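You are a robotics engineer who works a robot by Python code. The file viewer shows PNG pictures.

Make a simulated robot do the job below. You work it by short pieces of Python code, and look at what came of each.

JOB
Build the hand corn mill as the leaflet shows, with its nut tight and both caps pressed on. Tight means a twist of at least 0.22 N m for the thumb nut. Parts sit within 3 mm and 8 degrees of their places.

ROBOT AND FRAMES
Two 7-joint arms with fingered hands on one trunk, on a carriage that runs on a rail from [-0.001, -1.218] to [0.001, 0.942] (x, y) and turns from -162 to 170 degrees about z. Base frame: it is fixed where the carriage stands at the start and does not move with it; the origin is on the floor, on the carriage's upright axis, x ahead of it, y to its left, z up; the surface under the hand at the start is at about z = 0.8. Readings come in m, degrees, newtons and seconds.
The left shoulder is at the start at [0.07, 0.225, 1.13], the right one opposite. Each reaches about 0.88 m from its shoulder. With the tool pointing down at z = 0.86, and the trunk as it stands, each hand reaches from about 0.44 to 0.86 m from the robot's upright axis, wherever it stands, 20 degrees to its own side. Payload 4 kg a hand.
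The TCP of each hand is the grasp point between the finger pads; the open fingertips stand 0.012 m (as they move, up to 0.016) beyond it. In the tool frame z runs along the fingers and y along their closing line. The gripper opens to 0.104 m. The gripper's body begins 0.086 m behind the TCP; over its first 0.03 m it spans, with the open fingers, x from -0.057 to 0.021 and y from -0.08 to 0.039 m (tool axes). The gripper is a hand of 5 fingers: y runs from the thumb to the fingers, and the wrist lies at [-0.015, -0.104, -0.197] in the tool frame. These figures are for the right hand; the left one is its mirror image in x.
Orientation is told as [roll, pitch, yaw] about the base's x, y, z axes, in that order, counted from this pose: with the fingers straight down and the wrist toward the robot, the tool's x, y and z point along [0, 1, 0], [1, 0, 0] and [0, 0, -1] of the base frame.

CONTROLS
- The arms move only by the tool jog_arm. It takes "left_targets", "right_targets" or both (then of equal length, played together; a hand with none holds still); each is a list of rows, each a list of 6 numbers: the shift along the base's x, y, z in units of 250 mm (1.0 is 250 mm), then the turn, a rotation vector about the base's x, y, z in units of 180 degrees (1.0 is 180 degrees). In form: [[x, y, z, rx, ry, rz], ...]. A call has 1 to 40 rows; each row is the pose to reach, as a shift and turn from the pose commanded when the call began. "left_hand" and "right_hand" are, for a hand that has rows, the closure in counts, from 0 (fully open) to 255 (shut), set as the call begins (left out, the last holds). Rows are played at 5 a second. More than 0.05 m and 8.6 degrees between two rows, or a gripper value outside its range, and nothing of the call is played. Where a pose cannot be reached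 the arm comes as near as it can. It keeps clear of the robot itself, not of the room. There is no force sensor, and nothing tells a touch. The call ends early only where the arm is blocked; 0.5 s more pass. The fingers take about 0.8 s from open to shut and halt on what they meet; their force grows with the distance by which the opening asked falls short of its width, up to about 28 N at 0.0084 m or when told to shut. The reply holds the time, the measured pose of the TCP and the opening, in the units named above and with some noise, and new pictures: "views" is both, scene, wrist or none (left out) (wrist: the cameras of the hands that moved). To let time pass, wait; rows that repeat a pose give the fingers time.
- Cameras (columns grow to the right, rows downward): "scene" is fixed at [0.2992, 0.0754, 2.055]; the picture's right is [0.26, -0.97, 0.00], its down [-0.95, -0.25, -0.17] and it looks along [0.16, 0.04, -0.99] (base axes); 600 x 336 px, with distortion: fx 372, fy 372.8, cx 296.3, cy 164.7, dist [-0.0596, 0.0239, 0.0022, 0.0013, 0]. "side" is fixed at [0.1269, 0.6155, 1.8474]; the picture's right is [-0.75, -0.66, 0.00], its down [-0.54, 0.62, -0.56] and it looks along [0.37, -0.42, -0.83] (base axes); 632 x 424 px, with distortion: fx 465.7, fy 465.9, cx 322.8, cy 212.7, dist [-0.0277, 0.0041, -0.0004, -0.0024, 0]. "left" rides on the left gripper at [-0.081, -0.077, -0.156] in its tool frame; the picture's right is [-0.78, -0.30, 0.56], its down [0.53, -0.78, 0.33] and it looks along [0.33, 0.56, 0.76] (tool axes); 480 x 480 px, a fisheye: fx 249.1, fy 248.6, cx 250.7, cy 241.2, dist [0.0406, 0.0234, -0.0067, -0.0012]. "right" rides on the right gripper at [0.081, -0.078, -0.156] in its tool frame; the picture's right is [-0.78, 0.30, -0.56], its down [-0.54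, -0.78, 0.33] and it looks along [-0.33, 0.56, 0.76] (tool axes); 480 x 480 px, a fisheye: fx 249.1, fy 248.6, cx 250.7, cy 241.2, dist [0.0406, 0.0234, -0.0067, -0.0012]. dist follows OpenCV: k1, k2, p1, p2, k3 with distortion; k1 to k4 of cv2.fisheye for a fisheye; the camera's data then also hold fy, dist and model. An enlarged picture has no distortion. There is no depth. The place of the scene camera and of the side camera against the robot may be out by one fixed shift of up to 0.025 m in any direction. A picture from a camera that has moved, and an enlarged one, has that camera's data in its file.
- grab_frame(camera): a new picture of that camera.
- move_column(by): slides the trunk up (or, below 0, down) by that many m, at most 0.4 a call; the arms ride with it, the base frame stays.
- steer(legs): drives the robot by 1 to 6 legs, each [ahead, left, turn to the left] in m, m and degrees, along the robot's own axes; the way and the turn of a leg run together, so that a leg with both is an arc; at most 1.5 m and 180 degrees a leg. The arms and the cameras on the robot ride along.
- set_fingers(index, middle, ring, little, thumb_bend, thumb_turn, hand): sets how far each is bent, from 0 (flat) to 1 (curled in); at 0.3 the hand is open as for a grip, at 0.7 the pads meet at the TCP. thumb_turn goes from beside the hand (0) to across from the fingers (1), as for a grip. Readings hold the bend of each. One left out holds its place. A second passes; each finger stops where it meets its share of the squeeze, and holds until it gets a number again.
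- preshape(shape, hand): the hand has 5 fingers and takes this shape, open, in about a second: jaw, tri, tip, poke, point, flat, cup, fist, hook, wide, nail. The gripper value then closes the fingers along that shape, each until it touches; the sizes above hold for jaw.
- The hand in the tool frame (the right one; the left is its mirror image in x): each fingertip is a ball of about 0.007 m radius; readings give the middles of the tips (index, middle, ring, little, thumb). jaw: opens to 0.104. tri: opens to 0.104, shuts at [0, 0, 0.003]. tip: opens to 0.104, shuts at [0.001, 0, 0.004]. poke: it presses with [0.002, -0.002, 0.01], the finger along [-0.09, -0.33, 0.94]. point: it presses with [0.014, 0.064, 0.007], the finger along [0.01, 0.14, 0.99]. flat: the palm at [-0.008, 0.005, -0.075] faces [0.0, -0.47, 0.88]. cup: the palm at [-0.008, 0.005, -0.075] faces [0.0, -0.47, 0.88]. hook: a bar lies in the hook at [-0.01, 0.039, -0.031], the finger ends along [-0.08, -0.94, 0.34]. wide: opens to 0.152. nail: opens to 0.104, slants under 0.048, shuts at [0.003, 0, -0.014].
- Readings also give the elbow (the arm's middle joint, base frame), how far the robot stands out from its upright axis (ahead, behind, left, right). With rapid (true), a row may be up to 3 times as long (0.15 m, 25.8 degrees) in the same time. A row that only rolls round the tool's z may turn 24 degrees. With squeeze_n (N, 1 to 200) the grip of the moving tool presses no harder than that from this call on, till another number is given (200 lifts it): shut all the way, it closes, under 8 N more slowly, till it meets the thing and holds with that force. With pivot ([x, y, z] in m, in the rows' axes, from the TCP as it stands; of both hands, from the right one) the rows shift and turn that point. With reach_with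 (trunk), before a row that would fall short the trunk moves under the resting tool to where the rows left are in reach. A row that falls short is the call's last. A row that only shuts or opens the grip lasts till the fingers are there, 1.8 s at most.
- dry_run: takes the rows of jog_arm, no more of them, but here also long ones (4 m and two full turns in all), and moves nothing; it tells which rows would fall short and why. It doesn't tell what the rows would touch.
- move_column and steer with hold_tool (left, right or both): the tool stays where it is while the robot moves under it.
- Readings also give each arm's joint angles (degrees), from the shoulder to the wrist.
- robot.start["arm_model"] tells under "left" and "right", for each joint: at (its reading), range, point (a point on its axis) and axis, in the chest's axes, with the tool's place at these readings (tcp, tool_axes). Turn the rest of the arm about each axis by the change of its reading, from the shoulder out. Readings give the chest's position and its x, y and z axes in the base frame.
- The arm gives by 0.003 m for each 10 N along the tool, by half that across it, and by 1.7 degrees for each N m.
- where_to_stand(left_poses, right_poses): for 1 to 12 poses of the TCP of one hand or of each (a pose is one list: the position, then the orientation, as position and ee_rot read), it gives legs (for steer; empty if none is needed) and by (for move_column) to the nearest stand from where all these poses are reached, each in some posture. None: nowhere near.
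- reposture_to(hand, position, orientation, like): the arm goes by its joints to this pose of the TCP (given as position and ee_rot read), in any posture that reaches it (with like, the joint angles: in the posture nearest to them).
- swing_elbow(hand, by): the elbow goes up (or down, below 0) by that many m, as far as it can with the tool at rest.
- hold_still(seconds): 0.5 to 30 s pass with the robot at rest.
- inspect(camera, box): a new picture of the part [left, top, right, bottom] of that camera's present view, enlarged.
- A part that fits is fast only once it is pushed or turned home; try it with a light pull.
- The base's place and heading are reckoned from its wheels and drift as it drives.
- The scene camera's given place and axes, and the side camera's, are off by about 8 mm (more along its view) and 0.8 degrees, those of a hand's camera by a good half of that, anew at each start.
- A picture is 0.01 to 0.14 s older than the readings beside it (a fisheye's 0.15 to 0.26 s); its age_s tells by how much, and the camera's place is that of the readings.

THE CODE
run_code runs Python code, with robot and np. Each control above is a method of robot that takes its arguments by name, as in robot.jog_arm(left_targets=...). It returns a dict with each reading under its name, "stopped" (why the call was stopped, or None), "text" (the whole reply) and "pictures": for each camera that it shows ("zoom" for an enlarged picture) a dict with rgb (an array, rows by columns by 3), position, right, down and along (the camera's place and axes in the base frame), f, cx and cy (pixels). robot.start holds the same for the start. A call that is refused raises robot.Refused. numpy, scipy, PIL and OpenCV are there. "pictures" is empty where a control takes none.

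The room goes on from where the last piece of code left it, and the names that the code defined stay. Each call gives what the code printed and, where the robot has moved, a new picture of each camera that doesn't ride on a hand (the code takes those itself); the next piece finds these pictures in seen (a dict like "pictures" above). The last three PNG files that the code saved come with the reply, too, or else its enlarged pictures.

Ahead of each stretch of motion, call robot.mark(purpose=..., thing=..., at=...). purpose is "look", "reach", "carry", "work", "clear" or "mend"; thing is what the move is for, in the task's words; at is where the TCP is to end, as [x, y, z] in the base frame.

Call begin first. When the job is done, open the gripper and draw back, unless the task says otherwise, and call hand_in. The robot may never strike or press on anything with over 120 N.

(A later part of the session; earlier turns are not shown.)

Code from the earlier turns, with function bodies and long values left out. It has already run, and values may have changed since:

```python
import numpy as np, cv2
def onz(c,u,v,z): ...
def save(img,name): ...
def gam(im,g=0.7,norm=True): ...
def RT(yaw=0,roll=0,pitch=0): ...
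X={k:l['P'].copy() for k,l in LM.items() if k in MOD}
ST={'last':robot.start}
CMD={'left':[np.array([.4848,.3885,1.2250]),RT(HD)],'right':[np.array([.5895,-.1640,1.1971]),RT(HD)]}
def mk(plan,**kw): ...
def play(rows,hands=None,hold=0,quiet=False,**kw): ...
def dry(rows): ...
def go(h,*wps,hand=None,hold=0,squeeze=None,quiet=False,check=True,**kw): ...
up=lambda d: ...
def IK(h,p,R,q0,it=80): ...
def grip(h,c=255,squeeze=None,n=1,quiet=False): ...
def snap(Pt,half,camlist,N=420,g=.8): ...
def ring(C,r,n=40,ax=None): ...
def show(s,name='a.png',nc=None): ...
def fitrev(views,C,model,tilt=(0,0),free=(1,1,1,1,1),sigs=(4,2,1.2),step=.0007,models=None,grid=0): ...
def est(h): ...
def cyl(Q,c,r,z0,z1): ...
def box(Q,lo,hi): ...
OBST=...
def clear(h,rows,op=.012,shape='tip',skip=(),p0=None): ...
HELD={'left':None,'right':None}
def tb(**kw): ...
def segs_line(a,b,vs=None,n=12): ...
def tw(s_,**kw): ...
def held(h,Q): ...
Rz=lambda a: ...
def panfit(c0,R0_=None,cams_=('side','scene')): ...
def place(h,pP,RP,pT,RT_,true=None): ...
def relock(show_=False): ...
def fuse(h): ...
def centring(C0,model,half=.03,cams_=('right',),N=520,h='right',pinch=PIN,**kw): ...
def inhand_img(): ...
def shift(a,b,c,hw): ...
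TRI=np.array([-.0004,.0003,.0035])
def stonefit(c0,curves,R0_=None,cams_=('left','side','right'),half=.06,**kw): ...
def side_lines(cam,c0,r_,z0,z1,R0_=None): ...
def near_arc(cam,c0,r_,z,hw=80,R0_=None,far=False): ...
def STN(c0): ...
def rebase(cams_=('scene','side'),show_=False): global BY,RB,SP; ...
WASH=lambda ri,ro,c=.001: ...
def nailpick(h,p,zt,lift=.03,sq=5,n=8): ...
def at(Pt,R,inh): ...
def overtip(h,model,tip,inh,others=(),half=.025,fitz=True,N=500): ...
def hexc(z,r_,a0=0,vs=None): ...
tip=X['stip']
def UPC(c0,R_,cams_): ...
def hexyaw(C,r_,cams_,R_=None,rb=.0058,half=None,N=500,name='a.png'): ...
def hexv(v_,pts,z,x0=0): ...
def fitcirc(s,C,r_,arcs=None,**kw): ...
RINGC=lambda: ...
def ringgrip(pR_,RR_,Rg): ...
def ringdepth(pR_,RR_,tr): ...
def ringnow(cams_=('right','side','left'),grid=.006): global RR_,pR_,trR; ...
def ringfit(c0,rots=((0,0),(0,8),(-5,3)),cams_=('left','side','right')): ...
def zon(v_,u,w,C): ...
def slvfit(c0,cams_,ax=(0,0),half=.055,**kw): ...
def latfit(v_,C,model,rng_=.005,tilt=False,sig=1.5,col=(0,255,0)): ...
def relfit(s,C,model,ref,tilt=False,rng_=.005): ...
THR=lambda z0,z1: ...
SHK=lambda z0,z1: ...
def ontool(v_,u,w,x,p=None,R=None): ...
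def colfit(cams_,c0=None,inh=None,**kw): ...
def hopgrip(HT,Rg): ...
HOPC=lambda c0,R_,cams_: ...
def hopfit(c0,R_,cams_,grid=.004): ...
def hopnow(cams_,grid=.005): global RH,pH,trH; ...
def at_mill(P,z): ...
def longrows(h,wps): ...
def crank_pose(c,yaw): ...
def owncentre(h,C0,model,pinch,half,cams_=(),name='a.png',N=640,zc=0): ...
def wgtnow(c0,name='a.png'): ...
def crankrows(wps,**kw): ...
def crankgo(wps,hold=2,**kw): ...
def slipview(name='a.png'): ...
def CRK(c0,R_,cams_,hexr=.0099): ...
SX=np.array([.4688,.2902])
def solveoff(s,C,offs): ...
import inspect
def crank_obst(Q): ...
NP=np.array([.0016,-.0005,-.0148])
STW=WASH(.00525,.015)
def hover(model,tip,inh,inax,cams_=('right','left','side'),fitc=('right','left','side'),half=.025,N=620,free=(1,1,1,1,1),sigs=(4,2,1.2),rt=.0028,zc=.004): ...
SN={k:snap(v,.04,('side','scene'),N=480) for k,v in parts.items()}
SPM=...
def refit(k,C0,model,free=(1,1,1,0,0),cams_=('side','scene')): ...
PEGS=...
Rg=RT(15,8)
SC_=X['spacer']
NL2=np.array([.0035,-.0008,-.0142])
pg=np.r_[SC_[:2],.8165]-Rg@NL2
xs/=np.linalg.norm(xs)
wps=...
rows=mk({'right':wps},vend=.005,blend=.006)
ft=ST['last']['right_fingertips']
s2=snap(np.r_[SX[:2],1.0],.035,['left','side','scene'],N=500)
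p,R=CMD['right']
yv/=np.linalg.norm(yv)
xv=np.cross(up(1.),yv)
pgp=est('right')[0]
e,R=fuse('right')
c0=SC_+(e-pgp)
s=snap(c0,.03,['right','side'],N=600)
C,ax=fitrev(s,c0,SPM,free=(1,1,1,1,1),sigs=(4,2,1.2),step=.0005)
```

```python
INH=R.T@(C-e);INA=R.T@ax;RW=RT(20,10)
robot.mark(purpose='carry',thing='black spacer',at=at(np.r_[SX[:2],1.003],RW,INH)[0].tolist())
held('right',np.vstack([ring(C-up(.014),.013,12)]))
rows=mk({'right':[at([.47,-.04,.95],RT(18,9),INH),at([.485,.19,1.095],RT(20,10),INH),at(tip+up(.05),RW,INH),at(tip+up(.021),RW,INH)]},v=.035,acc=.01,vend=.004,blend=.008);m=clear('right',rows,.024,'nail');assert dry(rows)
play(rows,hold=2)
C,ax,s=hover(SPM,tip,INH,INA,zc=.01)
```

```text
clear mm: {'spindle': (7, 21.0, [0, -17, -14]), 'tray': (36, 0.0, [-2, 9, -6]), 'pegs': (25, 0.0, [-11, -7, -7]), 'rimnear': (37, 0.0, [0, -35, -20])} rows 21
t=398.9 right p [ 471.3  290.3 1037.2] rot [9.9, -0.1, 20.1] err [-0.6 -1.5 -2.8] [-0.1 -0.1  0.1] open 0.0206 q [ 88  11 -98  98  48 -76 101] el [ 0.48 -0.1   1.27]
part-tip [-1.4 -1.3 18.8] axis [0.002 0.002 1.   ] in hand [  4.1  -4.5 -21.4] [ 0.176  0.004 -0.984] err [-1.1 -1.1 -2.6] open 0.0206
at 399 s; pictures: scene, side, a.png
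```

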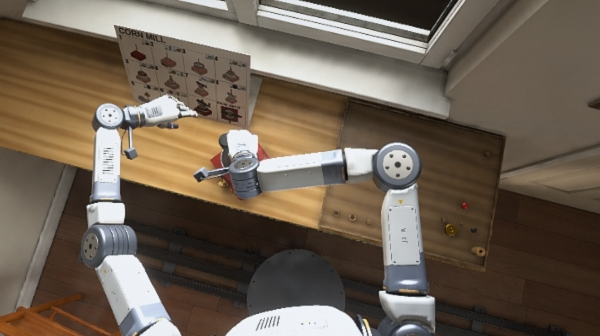

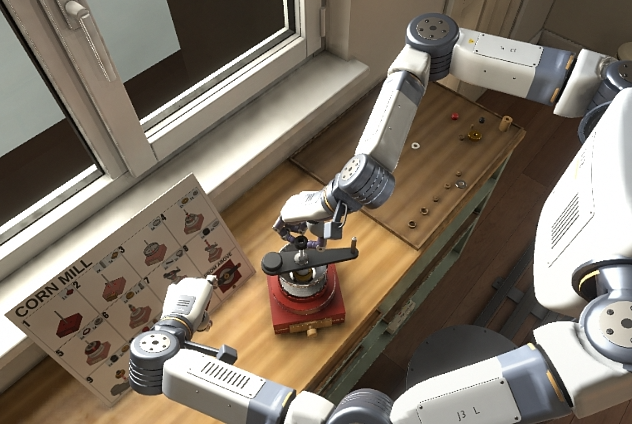

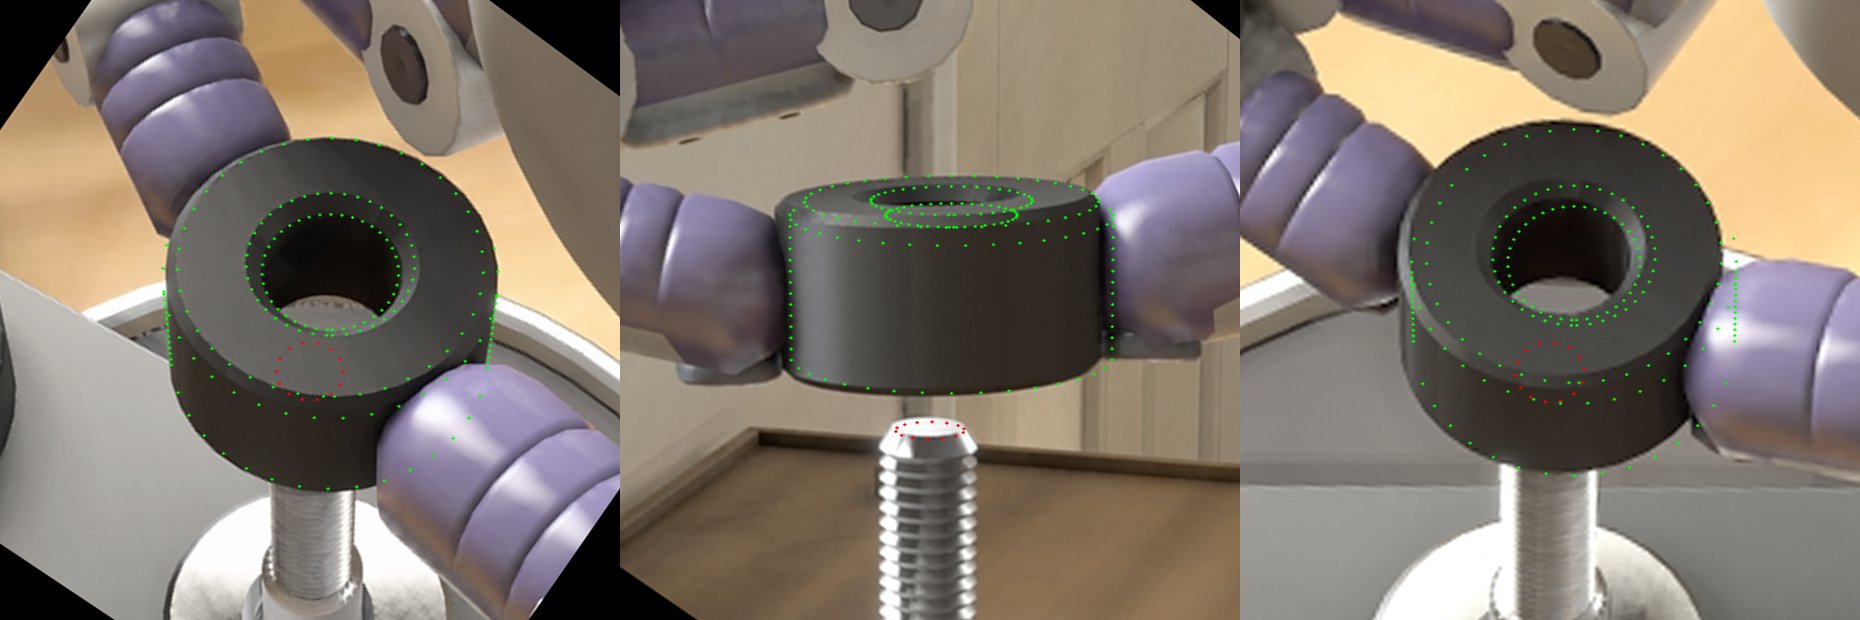

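```python
d=solveoff(s,tip,dict(right=1.5,left=.85,side=1.0))*.75
p,R=CMD['right'];dz=C[2]-1.0030
go('right',(p-d+up(-.003),None),(p-d+up(-.012),None),(p-d+[.0004,-.0002,-dz],None),v=.009,blend=.001,hold=1,check=False)
s=snap(np.r_[SX[:2],1.005],.04,['left','right','side'],N=600);show(s)
```

```text
offset mm [-0.36 -1.33] res [-0.12 -0.13  0.21]
t=400.7 right p [471.4 292.1 983.5] rot [10.0, -0.1, 20.1] err [-1.1 -0.5 -0.3] [ 0.  -0.1  0.1] open 0.0211 q [  83   10 -102   96   43  -72  103] el [ 0.48 -0.09  1.24]
at 401 s; pictures: scene, side, a.png
```

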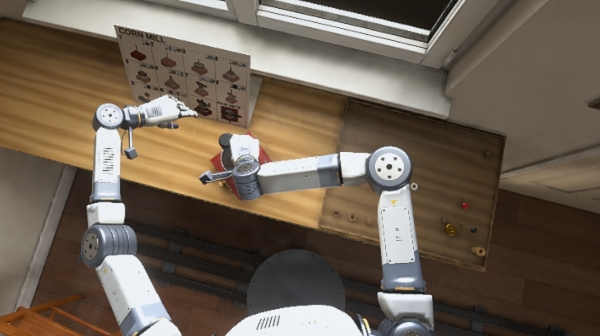

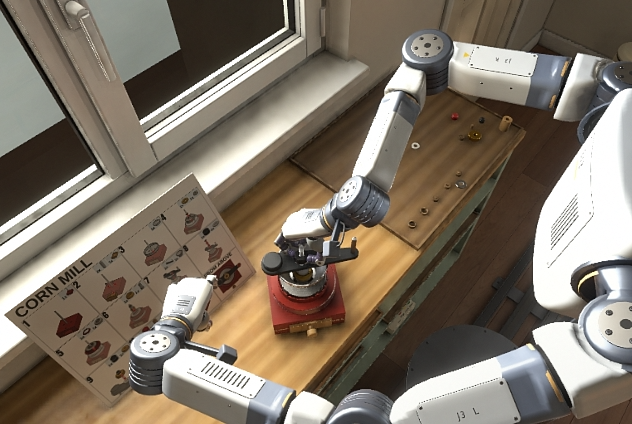

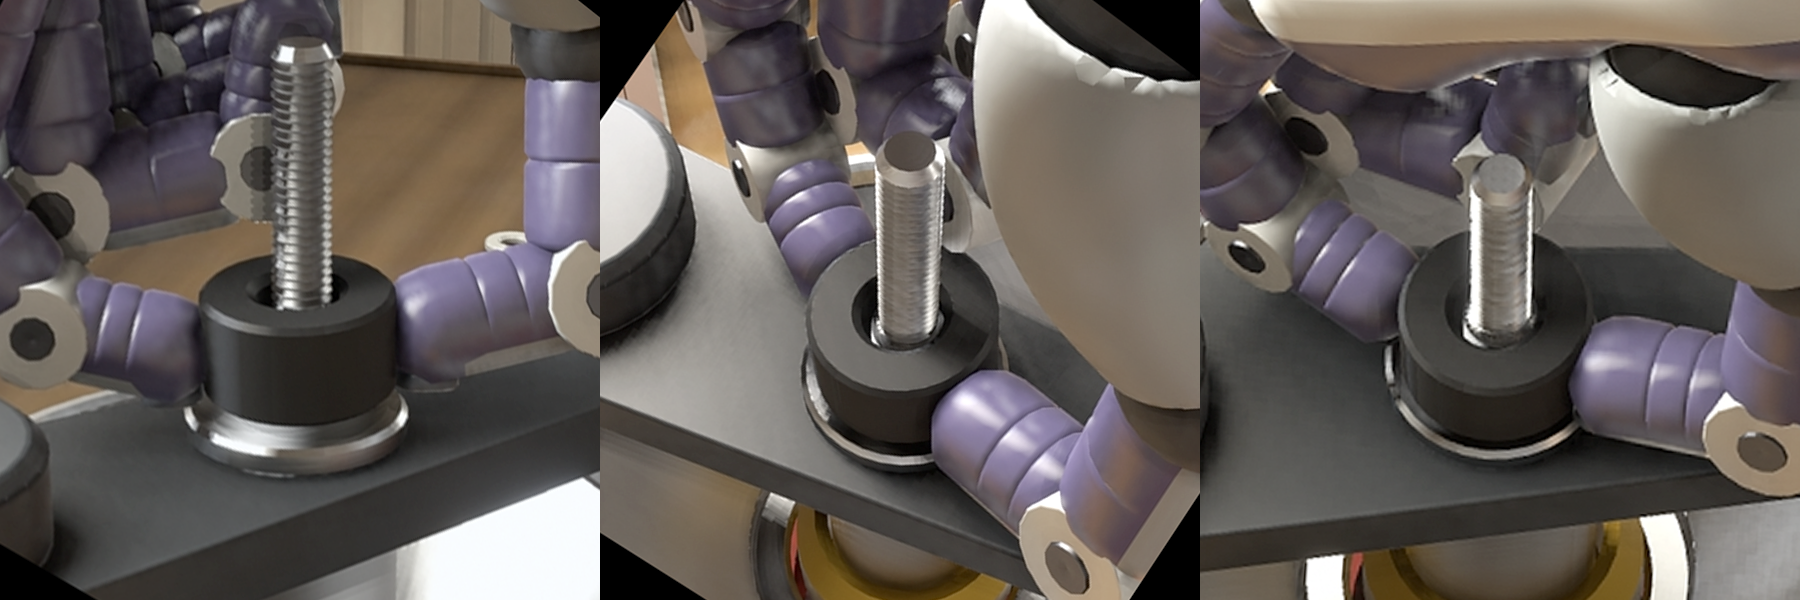

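```python
HELD['right']=None
OBST['stack']=lambda Q:cyl(Q,SX,.0135,.984,1.002)
W2=X['wash2'];Rg=RT(82);pg=W2-Rg@NP*[1,1,0];pg[2]=.7982
p,R=CMD['right'];p=p+up(-.0025);xs=-R[:,0]*[1,1,0];xs/=np.linalg.norm(xs)
wps=[(p+up(.006),R),(p+xs*.03+up(.025),R),((.505,.2,1.035),RT(22,10)),((.49,-.02,.95),RT(45,5)),(pg+up(.08)+[.015,.015,0],RT(78)),(pg+up(.05),Rg),(pg+up(.022),Rg)]
rows=mk({'right':wps},vend=.005,blend=.006);print(dry(rows));clear('right',rows,.04,'nail')
r2=mk({'right':wps+[(pg+up(.002),Rg)]},vend=.005,blend=.006);print(dry(r2));clear('right',r2,.04,'nail',skip=('tray','table'))
q=IK('right',pg-up(.08),Rg,np.array([53,69,-122,125,-18,-55,60.]));print(np.round(q[0]),q[1:3]);print([j['range'] for j in robot.start['arm_model']['right']['joints']] if 'joints' in robot.start['arm_model']['right'] else robot.start['arm_model']['right'])
```

```text
True
clear mm: {'spindle': (3, 0.0, [-9, 3, -34]), 'table': (26, 21.0, [0, 25, -13]), 'tray': (19, 21.0, [0, 25, -13]), 'sleeve': (9, 0.0, [0, -25, -14]), 'hopper': (19, 0.0, [0, -25, -14]), 'crank': (5, 0.0, [0, -25, -14]), 'weight': (3, 0.0, [2, 37, -18]), 'pin': (37, 2.5, [0, -42, -35]), 'pegs': (12, 21.0, [0, 27, -14]), 'rimnear': (20, 21.0, [0, -25, -14]), 'stack': (0, 0.0, [0, -25, -14])} rows 21
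True
clear mm: {'spindle': (3, 0.0, [-9, 3, -34]), 'sleeve': (9, 0.0, [0, -25, -14]), 'hopper': (19, 0.0, [0, -25, -14]), 'crank': (5, 0.0, [0, -25, -14]), 'weight': (3, 0.0, [2, 37, -18]), 'pin': (37, 2.5, [0, -42, -35]), 'pegs': (2, 21.0, [2, 37, -18]), 'rimnear': (10, 21.0, [0, -42, -20]), 'stack': (0, 0.0, [0, -25, -14])} rows 21
[ 24.  89. -88. 112. -26.  10.  64.] (np.float64(5.527912358026394e-16), np.float64(31.78268068571805))
{'at': [-2.2, 115.14, 19.61, 113.35, 100.37, -62.55, 33.47], 'range': [[-66.0, 170.0], [-23.0, 147.0], [-147.0, 147.0], [2.0, 144.0], [-164.0, 164.0], [-115.0, 115.0], [-172.0, 172.0]], 'point': [[0.07, -0.155, 0.0], [0.07, -0.225, 0.0], [0.0716, -0.3174, 0.0433], [0.0946, -0.53, 0.1497], [0.1914, -0.4953, 0.1675], [0.3803, -0.3888, 0.1843], [0.4134, -0.3888, 0.1404]], 'axis': [[0.0, -1.0, 0.0], [-0.9993, 0.0, 0.0383], [0.0163, -0.9053, 0.4245], [-0.3026, 0.4002, 0.865], [0.8685, 0.4897, 0.0773], [0.4407, -0.8341, 0.3319], [0.6018, 0.0002, -0.7986]], 'slides': [False, False, False, False, False, False, False], 'tcp': [0.4848, -0.3737, -0.0129], 'tool_axes': [[-0.0003, 1.0, 0.0], [1.0, 0.0003, 0.0], [0.0, 0.0, -1.0]]}
at 401 s; pictures: scene, side
```

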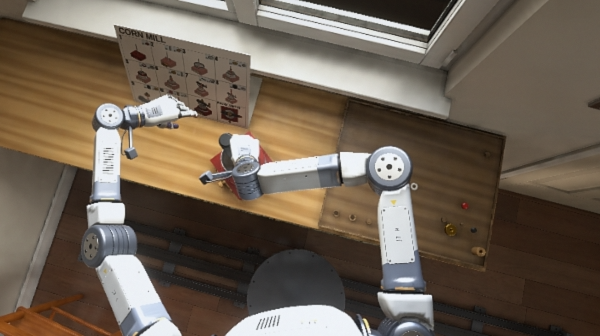

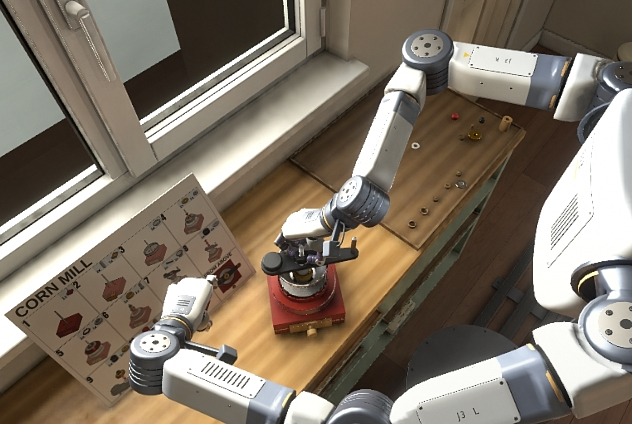

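```python
Rg=RT(88);pg=W2-Rg@NP*[1,1,0];pg[2]=.7982
go('right',(CMD['right'][0]+up(-.003),None),v=.005,check=False,quiet=True)
p,R=CMD['right']
robot.mark(purpose='clear',thing='black spacer',at=(p+xs*.03+up(.025)).tolist())
play({'right':np.zeros((2,6))},{'right':158},quiet=True,squeeze_n=20)
wps=[(p+up(.006),R),(p+xs*.03+up(.025),R),((.505,.2,1.035),RT(22,10)),((.49,-.02,.95),RT(48,5)),(pg+up(.08)+[.015,.015,0],RT(84)),(pg+up(.05),Rg),(pg+up(.022),Rg)]
rows=mk({'right':wps},vend=.005,blend=.006);assert dry(rows)
robot.mark(purpose='reach',thing='steel washer',at=pg.tolist())
play(rows,hold=2);ft=ST['last']['right_fingertips'];print(ft)
d=centring(W2,STW,half=.05,cams_=('right','side'),h='right',pinch=NP,N=700)
s2=snap(np.r_[SX[:2],1.0],.035,['left','side','scene'],N=500);show(s2,'b.png')
```

```text
t=407.7 right p [ 367.9 -239.3  818.9] rot [-0.1, 0.0, 88.0] err [-0.   0.3 -1.3] [-0.  -0.1 -0. ] open 0.0413 q [  78   92 -139  114  135  -16 -101] el [ 0.28 -0.5   1.28]
[[0.002, 0.0274, -0.0139], [-0.0082, -0.0045, -0.0474], [-0.0247, -0.0073, -0.0554], [-0.0353, -0.0076, -0.0623], [0.0012, -0.0284, -0.0149]]
part-model [-0.5  2.   0. ] | part from pinch: left 0.0 ahead 1.2 top above pinch -23.1 | err [-0.5  0.8 -1.3]
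at 408 s; pictures: scene, side, a.png, b.png
```

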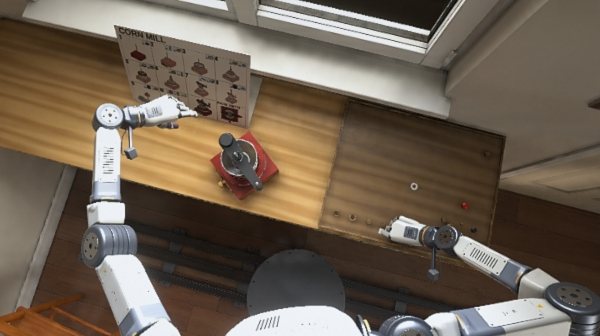

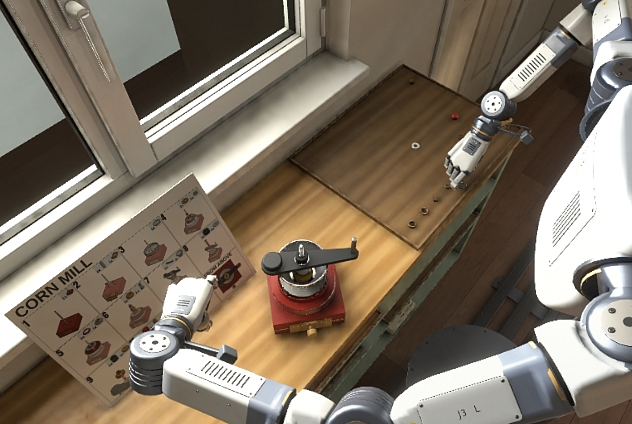

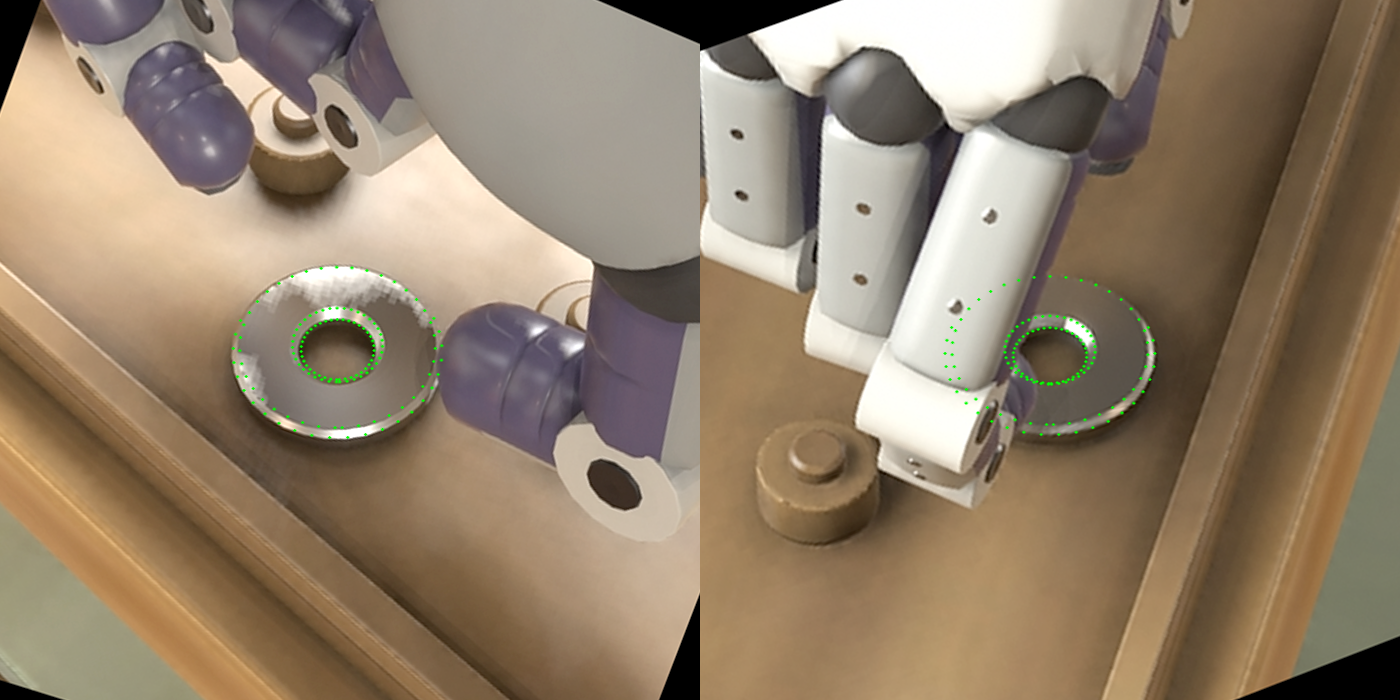

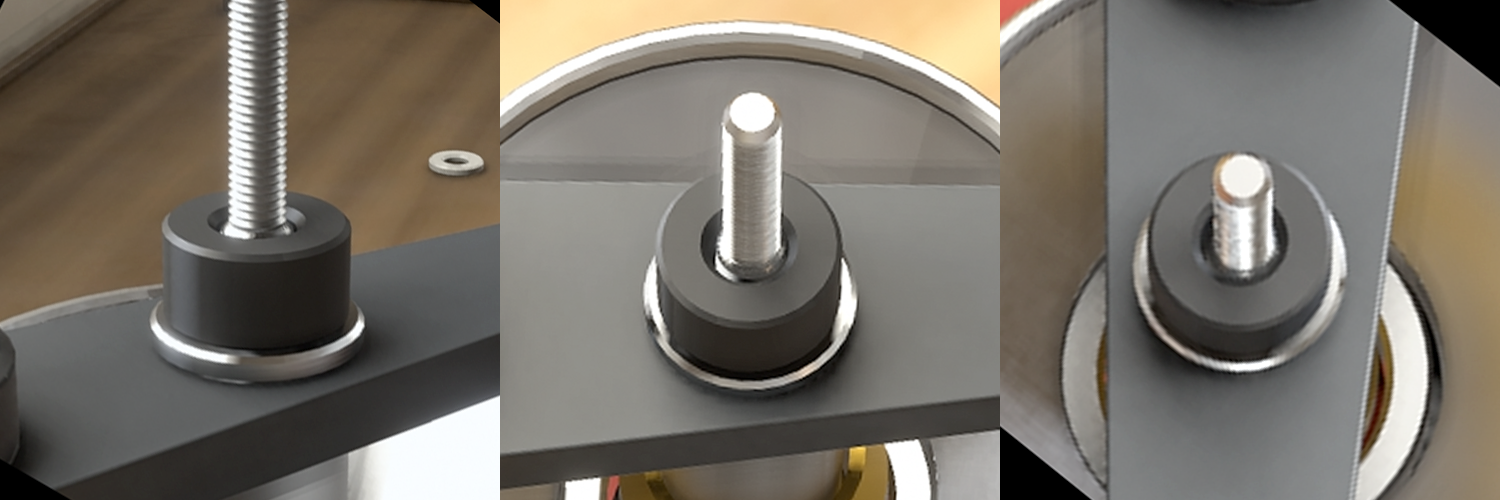

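```python
p,R=CMD['right'];yv=R[:,1]*[1,1,0];xv=np.cross(up(1.),yv)
pgp=nailpick('right',p+yv*.0008,.7982)
e,R=fuse('right');c0=e+R@np.array([.002,-.001,-.0105])
s=snap(c0,.03,['right','side'],N=600)
C,ax=fitrev({'right':s['right']},c0,STW,free=(1,1,0,1,1),sigs=(3,2,1.2),step=.0005,grid=.002);print(R.T@(C-e)*1e3,ax,R.T@ax);show(s)
```

```text
t=408.8 right p [ 367.5 -238.7  800.8] rot [-0.3, 0.0, 87.9] err [-0.5  0.1  2.6] [-0.  -0.3 -0.1] open 0.0415 q [  75   87 -139  110  154  -13 -118] el [ 0.3  -0.49  1.27]
t=411.0 right p [ 367.1 -236.4  799.2] rot [-0.2, -0.3, 88.2] err [-0.9  2.4  1. ] [ 0.3 -0.2  0.2] open 0.0283 q [  74   87 -139  110  155  -13 -120] el [ 0.3  -0.49  1.27]
  tips [0.004, 0.0173, -0.0143] [0.0011, -0.0233, -0.016] [0.73, 0.96, 0.98, 0.99, 0.5, 1.0]
t=412.4 right p [ 369.5 -237.3  826. ] rot [0.1, 0.0, 88.0] err [ 1.5  1.5 -2.2] [ 0.   0.1 -0. ] open 0.0229 q [  79   92 -138  114  132  -16  -98] el [ 0.28 -0.5   1.28]
[[0.0027, 0.0162, -0.013], [0.0023, -0.0229, -0.0149]]
[  2.0964  -2.7983 -10.4977] [-0.1682  0.0035  0.9858] [ 0.167  -0.0037 -0.986 ]
at 412 s; pictures: scene, side, a.png
```

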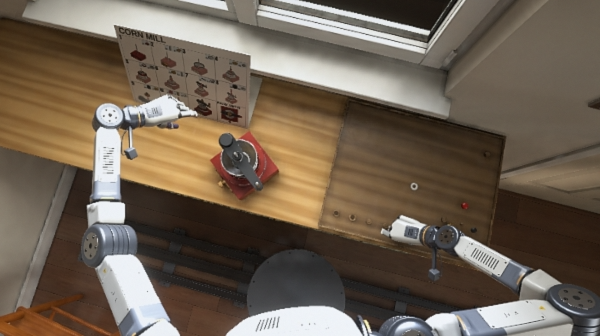

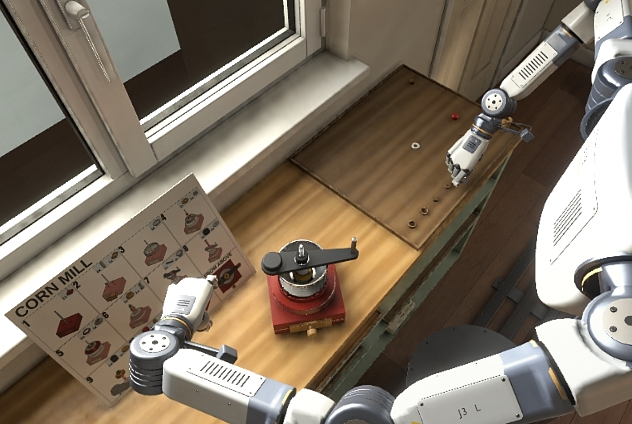

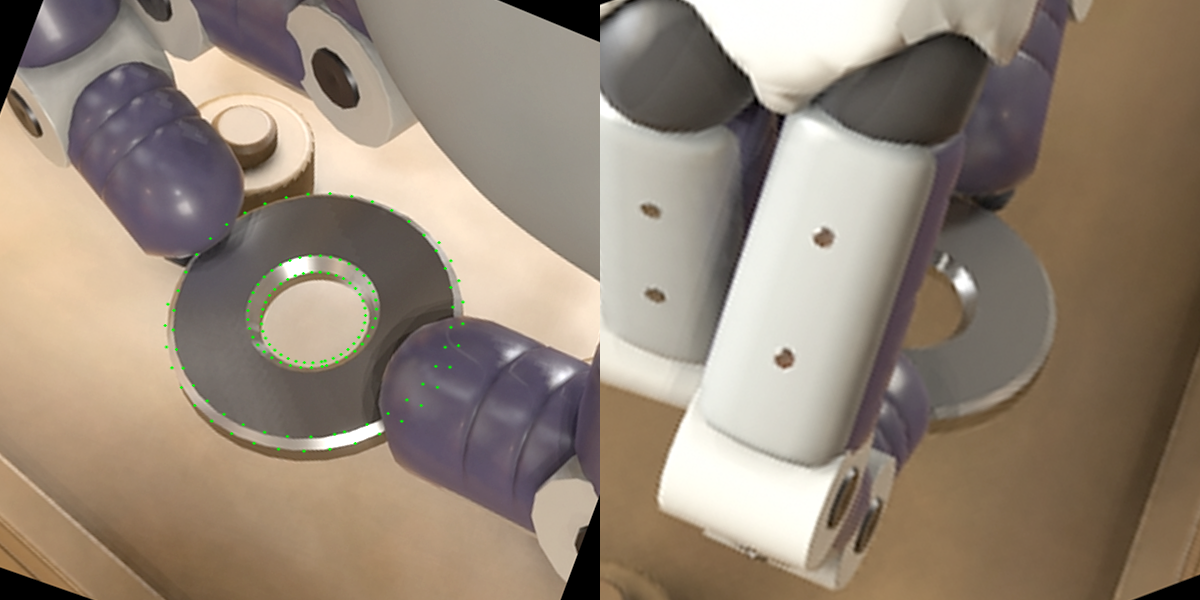

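```python
INH=np.array([.0022,-.0028,-.0105]);RW=RT(20,9)
robot.mark(purpose='carry',thing='steel washer',at=at(np.r_[SX[:2],1.007],RW,INH)[0].tolist())
held('right',ring(C,.015,12))
p,R=CMD['right']
rows=mk({'right':[at([.385,-.225,.89],RT(84),INH),at([.485,-.02,.97],RT(48,5),INH),at([.485,.2,1.085],RT(22,8),INH),at(tip+up(.04),RW,INH),at(tip+up(.011),RW,INH)]},v=.035,acc=.01,vend=.004,blend=.008);m=clear('right',rows,.028,'nail');assert dry(rows)
play(rows,hold=2)
C,ax,s=hover(STW,tip,INH,np.array([.15,0,-1]))
```

```text
clear mm: {'spindle': (9, 24.0, [0, -19, -14]), 'table': (34, 0.0, [0, 19, -13]), 'tray': (27, 0.0, [0, 19, -13]), 'pegs': (20, 0.0, [0, -19, -14]), 'rimnear': (23, 0.0, [15, -3, -8])} rows 24
t=417.7 right p [ 470.6  289.8 1039.6] rot [8.8, 0.1, 19.9] err [ 0.  -1.3 -1. ] [-0.2  0.  -0.1] open 0.0228 q [ 80  11 -90  98  42 -82  95] el [ 0.47 -0.1   1.24]
part-tip [-0.  -1.1  9.8] axis [-0.096  0.123  0.988] in hand [  2.3  -2.8 -10.3] [ 0.299 -0.049 -0.953] err [ 0.  -1.2 -1. ] open 0.0228
at 418 s; pictures: scene, side, a.png
```

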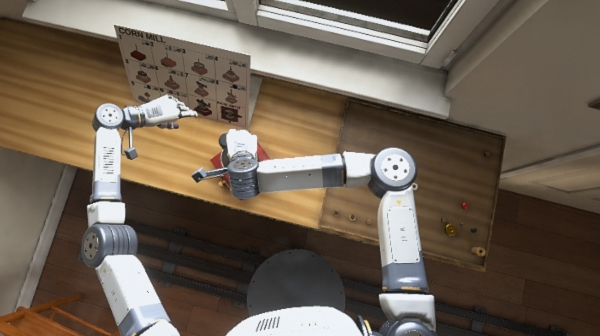

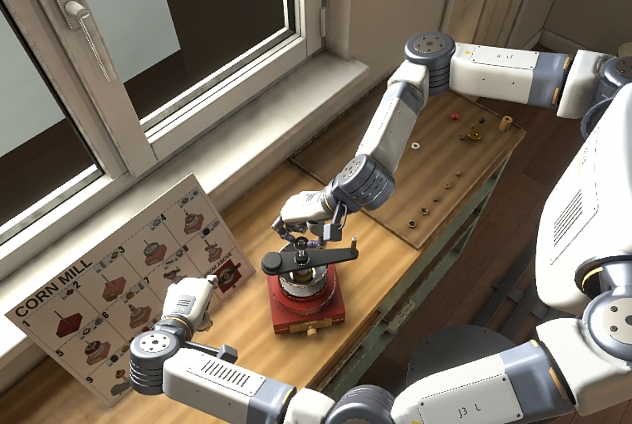

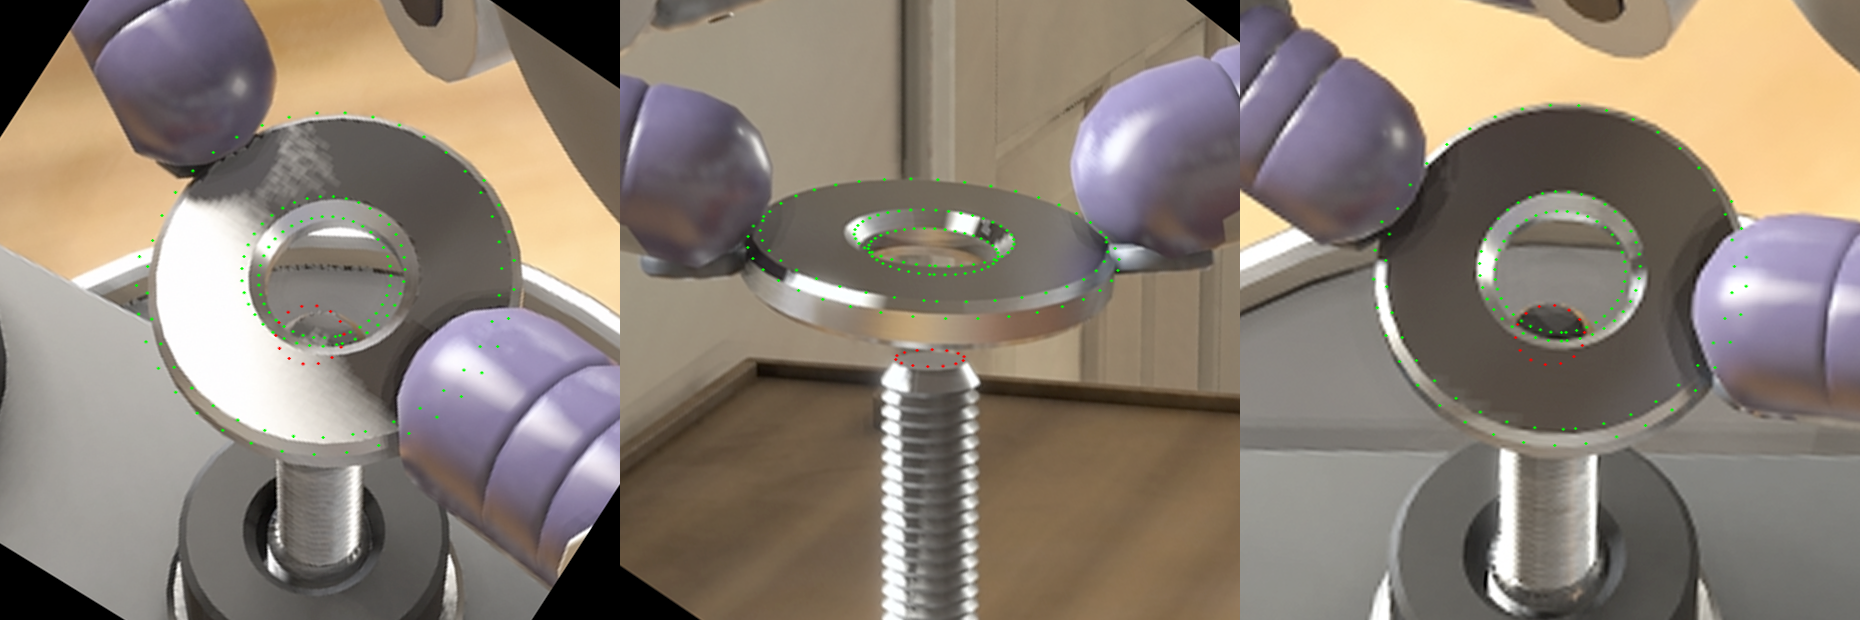

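```python
p,R=CMD['right'];inh=R.T@(C-p+[0,.0003,0]);R2=RT(20,14)
wps=[at(tip+up(.004),RT(20,12),inh),at(tip+up(-.006),R2,inh),at(np.r_[.4682,.2905,1.0065],R2,inh)]
rows=mk({'right':wps},v=.009,w=4,blend=.002);HELD['right']=None;clear('right',rows,.028,'nail',skip=('spindle',))
play(rows,hold=1)
s=snap(np.r_[SX[:2],1.01],.035,['left','right','side'],N=600);show(s)
```

```text
clear mm: {'sleeve': (19, 5.0, [0, -19, -14]), 'hopper': (32, 5.0, [0, -19, -14]), 'crank': (18, 5.0, [0, -19, -14]), 'weight': (14, 5.0, [2, 32, -18]), 'stack': (1, 5.0, [0, -19, -14])} rows 5
t=419.4 right p [470.4 291.9 997.6] rot [14.0, 0.0, 20.0] err [-0.4 -0.6  0.5] [-0. -0.  0.] open 0.0238 q [ 74  13 -91  98  36 -75  98] el [ 0.47 -0.11  1.2 ]
at 419 s; pictures: scene, side, a.png
```

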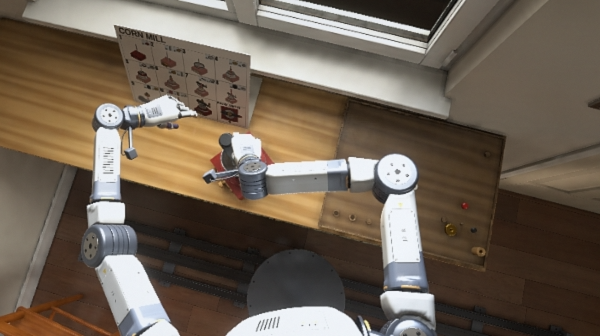

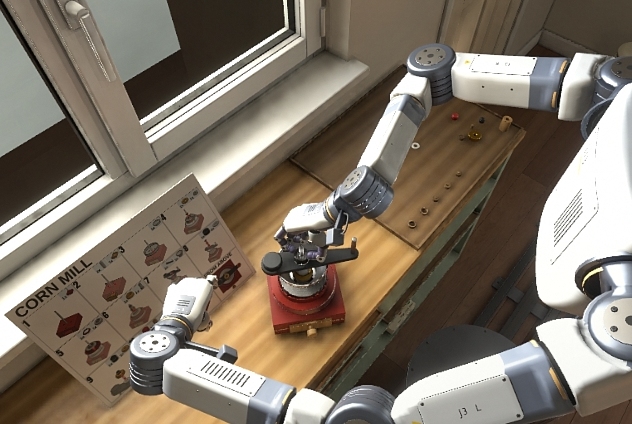

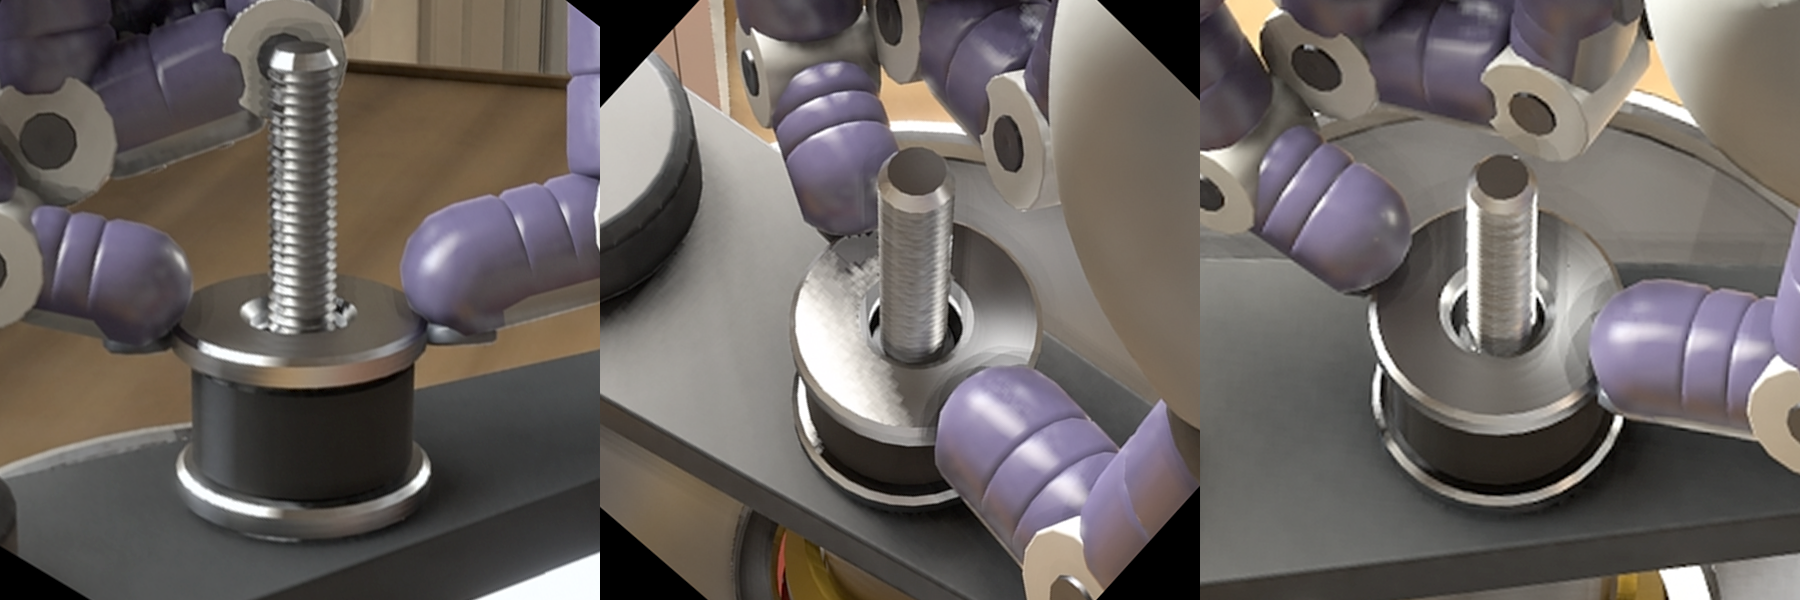

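```python
z=robot.inspect(camera='side',box=[95,235,255,400])['pictures']['zoom']['rgb'];save(gam(z,.7),'a.png')
z=robot.inspect(camera='scene',box=[110,30,260,140])['pictures']['zoom']['rgb'];save(gam(z,.7),'b.png')
q0=np.array(ST['last']['right_joint angles']);P0=np.r_[SX[:2],1.017]
for rng in(range(20,171,10),range(20,-61,-10)):
    q=q0.copy()
    for y in rng:
        q,e_,m_,el=IK('right',P0-up(.08),RT(y),q);print(y,np.round(q),round(e_,4),round(m_),np.round(el+up(.08),2))
```

```text
20 [ 85.   5. -98.  93.  48. -84.  95.] 0.0 28 [ 0.47 -0.06  1.26]
30 [ 83.   8. -95.  95.  45. -79.  85.] 0.0 31 [ 0.47 -0.08  1.25]
40 [ 80.  11. -91.  96.  44. -75.  73.] 0.0 34 [ 0.47 -0.1   1.23]
50 [ 77.  13. -87.  96.  46. -70.  60.] 0.0 36 [ 0.47 -0.11  1.21]
60 [ 74.  15. -84.  96.  49. -66.  46.] 0.0 38 [ 0.47 -0.13  1.2 ]
70 [ 73.  16. -81.  94.  55. -62.  32.] 0.0 39 [ 0.47 -0.13  1.19]
80 [ 72.  16. -79.  91.  62. -60.  17.] 0.0 39 [ 0.47 -0.13  1.19]
90 [ 71.  16. -77.  88.  71. -59.   1.] 0.0 39 [ 0.47 -0.13  1.19]
100 [ 70.  15. -75.  84.  79. -61. -14.] 0.0 38 [ 0.47 -0.13  1.18]
110 [ 70.  13. -74.  79.  86. -64. -29.] 0.0 36 [ 0.47 -0.12  1.18]
120 [ 71.  11. -73.  74.  92. -68. -43.] 0.0 34 [ 0.46 -0.1   1.18]
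130 [ 72.   8. -73.  68.  98. -73. -55.] 0.0 31 [ 0.46 -0.09  1.19]
140 [ 74.   5. -75.  61. 103. -78. -67.] 0.0 28 [ 0.46 -0.07  1.2 ]
150 [ 76.   2. -77.  54. 107. -84. -79.] 0.0 25 [ 0.45 -0.05  1.21]
160 [ 78.  -2. -80.  46. 111. -89. -90.] 0.0 21 [ 0.44 -0.03  1.22]
170 [  80.   -7.  -83.   38.  114.  -95. -102.] 0.0 16 [0.43 0.   1.23]
20 [ 85.   5. -98.  93.  48. -84.  95.] 0.0 28 [ 0.47 -0.06  1.26]
10 [  89.    1. -101.   90.   52.  -87.  105.] 0.0 24 [ 0.46 -0.04  1.28]
0 [  91.   -2. -104.   86.   58.  -90.  114.] 0.0 21 [ 0.45 -0.02  1.29]
-10 [  93.   -6. -106.   81.   63.  -93.  122.] 0.0 17 [ 0.44 -0.01  1.3 ]
-20 [  94.   -9. -108.   76.   69.  -96.  129.] 0.0 14 [0.43 0.01 1.3 ]
-30 [  94.  -12. -109.   70.   74.  -99.  135.] 0.0 11 [0.42 0.03 1.31]
-40 [  94.  -15. -110.   64.   80. -101.  140.] 0.0 8 [0.41 0.04 1.31]
-50 [  93.  -18. -111.   57.   84. -104.  145.] 0.0 5 [0.4  0.05 1.3 ]
-60 [  92.  -21. -112.   50.   89. -107.  150.] 0.0 2 [0.39 0.06 1.3 ]
at 419 s; pictures: a.png, b.png
```

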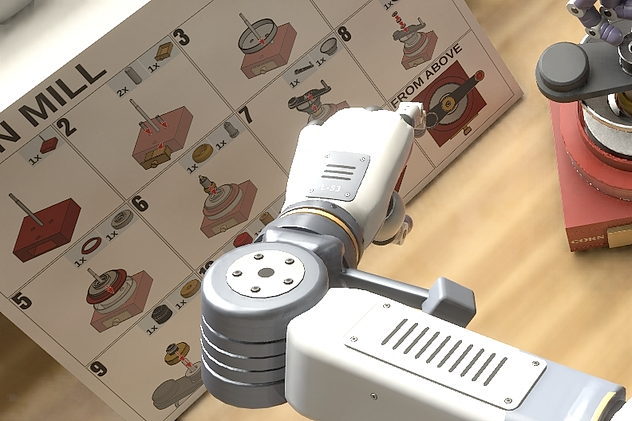

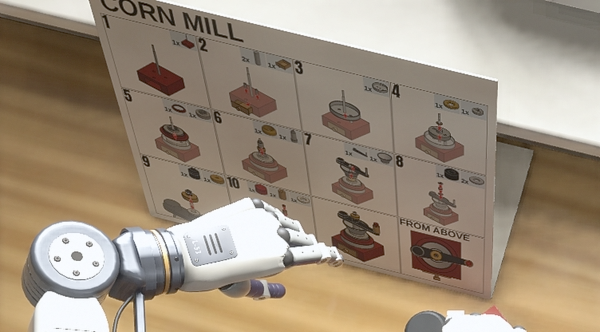

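```python
NC=np.array([.4303,-.4156,.8236]);Rg=RT(-8)
NUT=[('c',.0058,0),('c',.0176,0),('c',.0187,-.0012,[(180,100)]),('s',.0188,-.011,-.002),('c',.0187,-.0115,[(180,70)])]
refit('nut',NC,NUT);show(SN['nut'],'b.png')
OBST['stack']=lambda Q:cyl(Q,SX,.0152,.984,1.005);OBST['p_nut']=lambda Q:cyl(Q,NC,.019,.807,.824)
OBST['p_black']=lambda Q:cyl(Q,(.4486,-.4936),.008,.807,.821);OBST['p_red']=lambda Q:cyl(Q,(.5201,-.4505),.01,.807,.821)
pg=np.r_[NC[:2],.8182]-Rg@TRI
p,R=CMD['right'];p=p+up(-.0015);xs=-R[:,0]*[1,1,0];xs/=np.linalg.norm(xs)
wps=[(p+up(.006),R),(p+xs*.03+up(.02),R),((.51,.2,1.04),RT(20,10)),((.53,-.05,.97),RT(12,4)),((.46,-.38,.90),RT(-6)),(pg+up(.05),Rg)]
rows=mk({'right':wps},vend=.008,blend=.006);ok=dry(rows);m=clear('right',rows,.042,'nail')
clear('right',mk({'right':wps+[(pg,Rg)]}),.05,'tri',skip=('spindle','stack','weight','crank','sleeve','hopper'))
```

```text
nut [ 0.4304 -0.4165  0.8227]
clear mm: {'spindle': (3, 0.0, [-9, 5, -31]), 'sleeve': (22, 0.0, [0, -26, -14]), 'hopper': (32, 0.0, [0, -26, -14]), 'crank': (18, 0.0, [0, -26, -14]), 'weight': (12, 0.0, [2, 38, -18]), 'pin': (37, 2.25, [0, -43, -30]), 'stack': (1, 0.0, [0, -26, -14])} rows 23
clear mm: {'table': (10, 23.0, [6, 30, 4]), 'tray': (3, 23.0, [6, 30, 4]), 'pin': (37, 2.0, [0, -44, -45]), 'pegs': (7, 23.0, [6, 30, 4]), 'p_nut': (3, 22.75, [0, -30, 3])} rows 23
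at 419 s; pictures: scene, side, b.png
```

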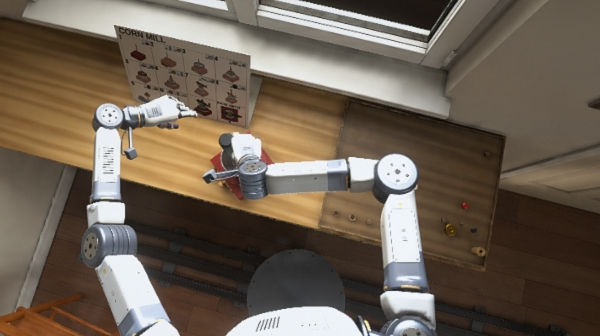

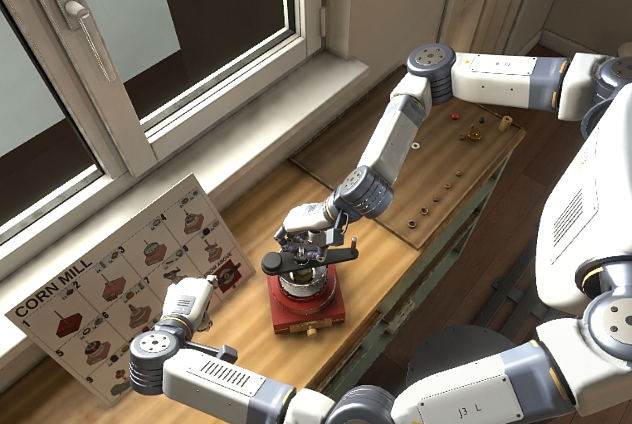

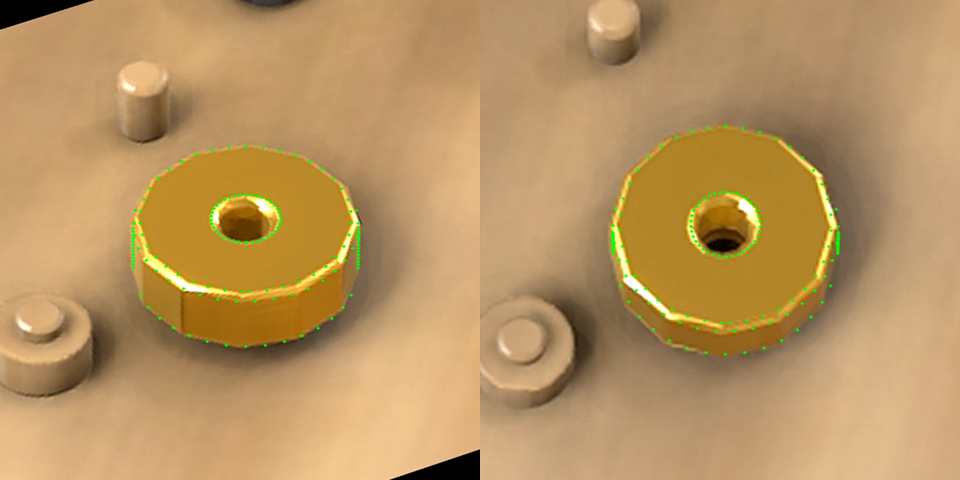

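```python
NC=X['nut'].copy();pg=np.r_[NC[:2],.8175]-Rg@TRI
p,R=CMD['right']
robot.mark(purpose='clear',thing='steel washer',at=(p+xs*.03+up(.02)).tolist())
play({'right':np.array([[0,0,-.0015/.25,0,0,0]]*2)},{'right':152},quiet=True,squeeze_n=20)
wps[-1]=(pg+up(.05),Rg)
rows=mk({'right':wps},vend=.008,blend=.006);assert dry(rows)
robot.mark(purpose='reach',thing='brass thumb nut',at=pg.tolist())
play(rows,quiet=True)
r=robot.preshape(shape='tri',hand='right');ST['last']=r
go('right',(pg+up(.022),Rg),hand=127,v=.008,hold=2,check=False);print(ST['last']['right_fingertips'])
d=owncentre('right',NC,NUT,TRI,.045,('side',),N=700)
s2=snap(np.r_[SX[:2],1.01],.035,['left','side','scene'],N=500);show(s2,'b.png')
```

```text
t=428.2 right p [ 430.8 -415.6  840.9] rot [0.0, -0.2, -7.9] err [ 0.6  0.5 -2.1] [-0.  -0.2  0.1] open 0.0504 q [  71  107 -134  114  -16  -29  119] el [ 0.19 -0.52  1.31]
[[0.008, 0.0335, 0.0034], [-0.0096, 0.0333, 0.0044], [-0.025, -0.007, -0.0552], [-0.036, -0.0082, -0.0618], [0.0007, -0.0331, 0.0036]]
right part-model [0.5 0.9 0. ] | part from pinch: left 0.8 ahead -0.9 top above -14.9 | world [ -0.8   1.  -14.9] | err [ 1.3 -0.1 -1.9]
at 428 s; pictures: scene, side, a.png, b.png
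```

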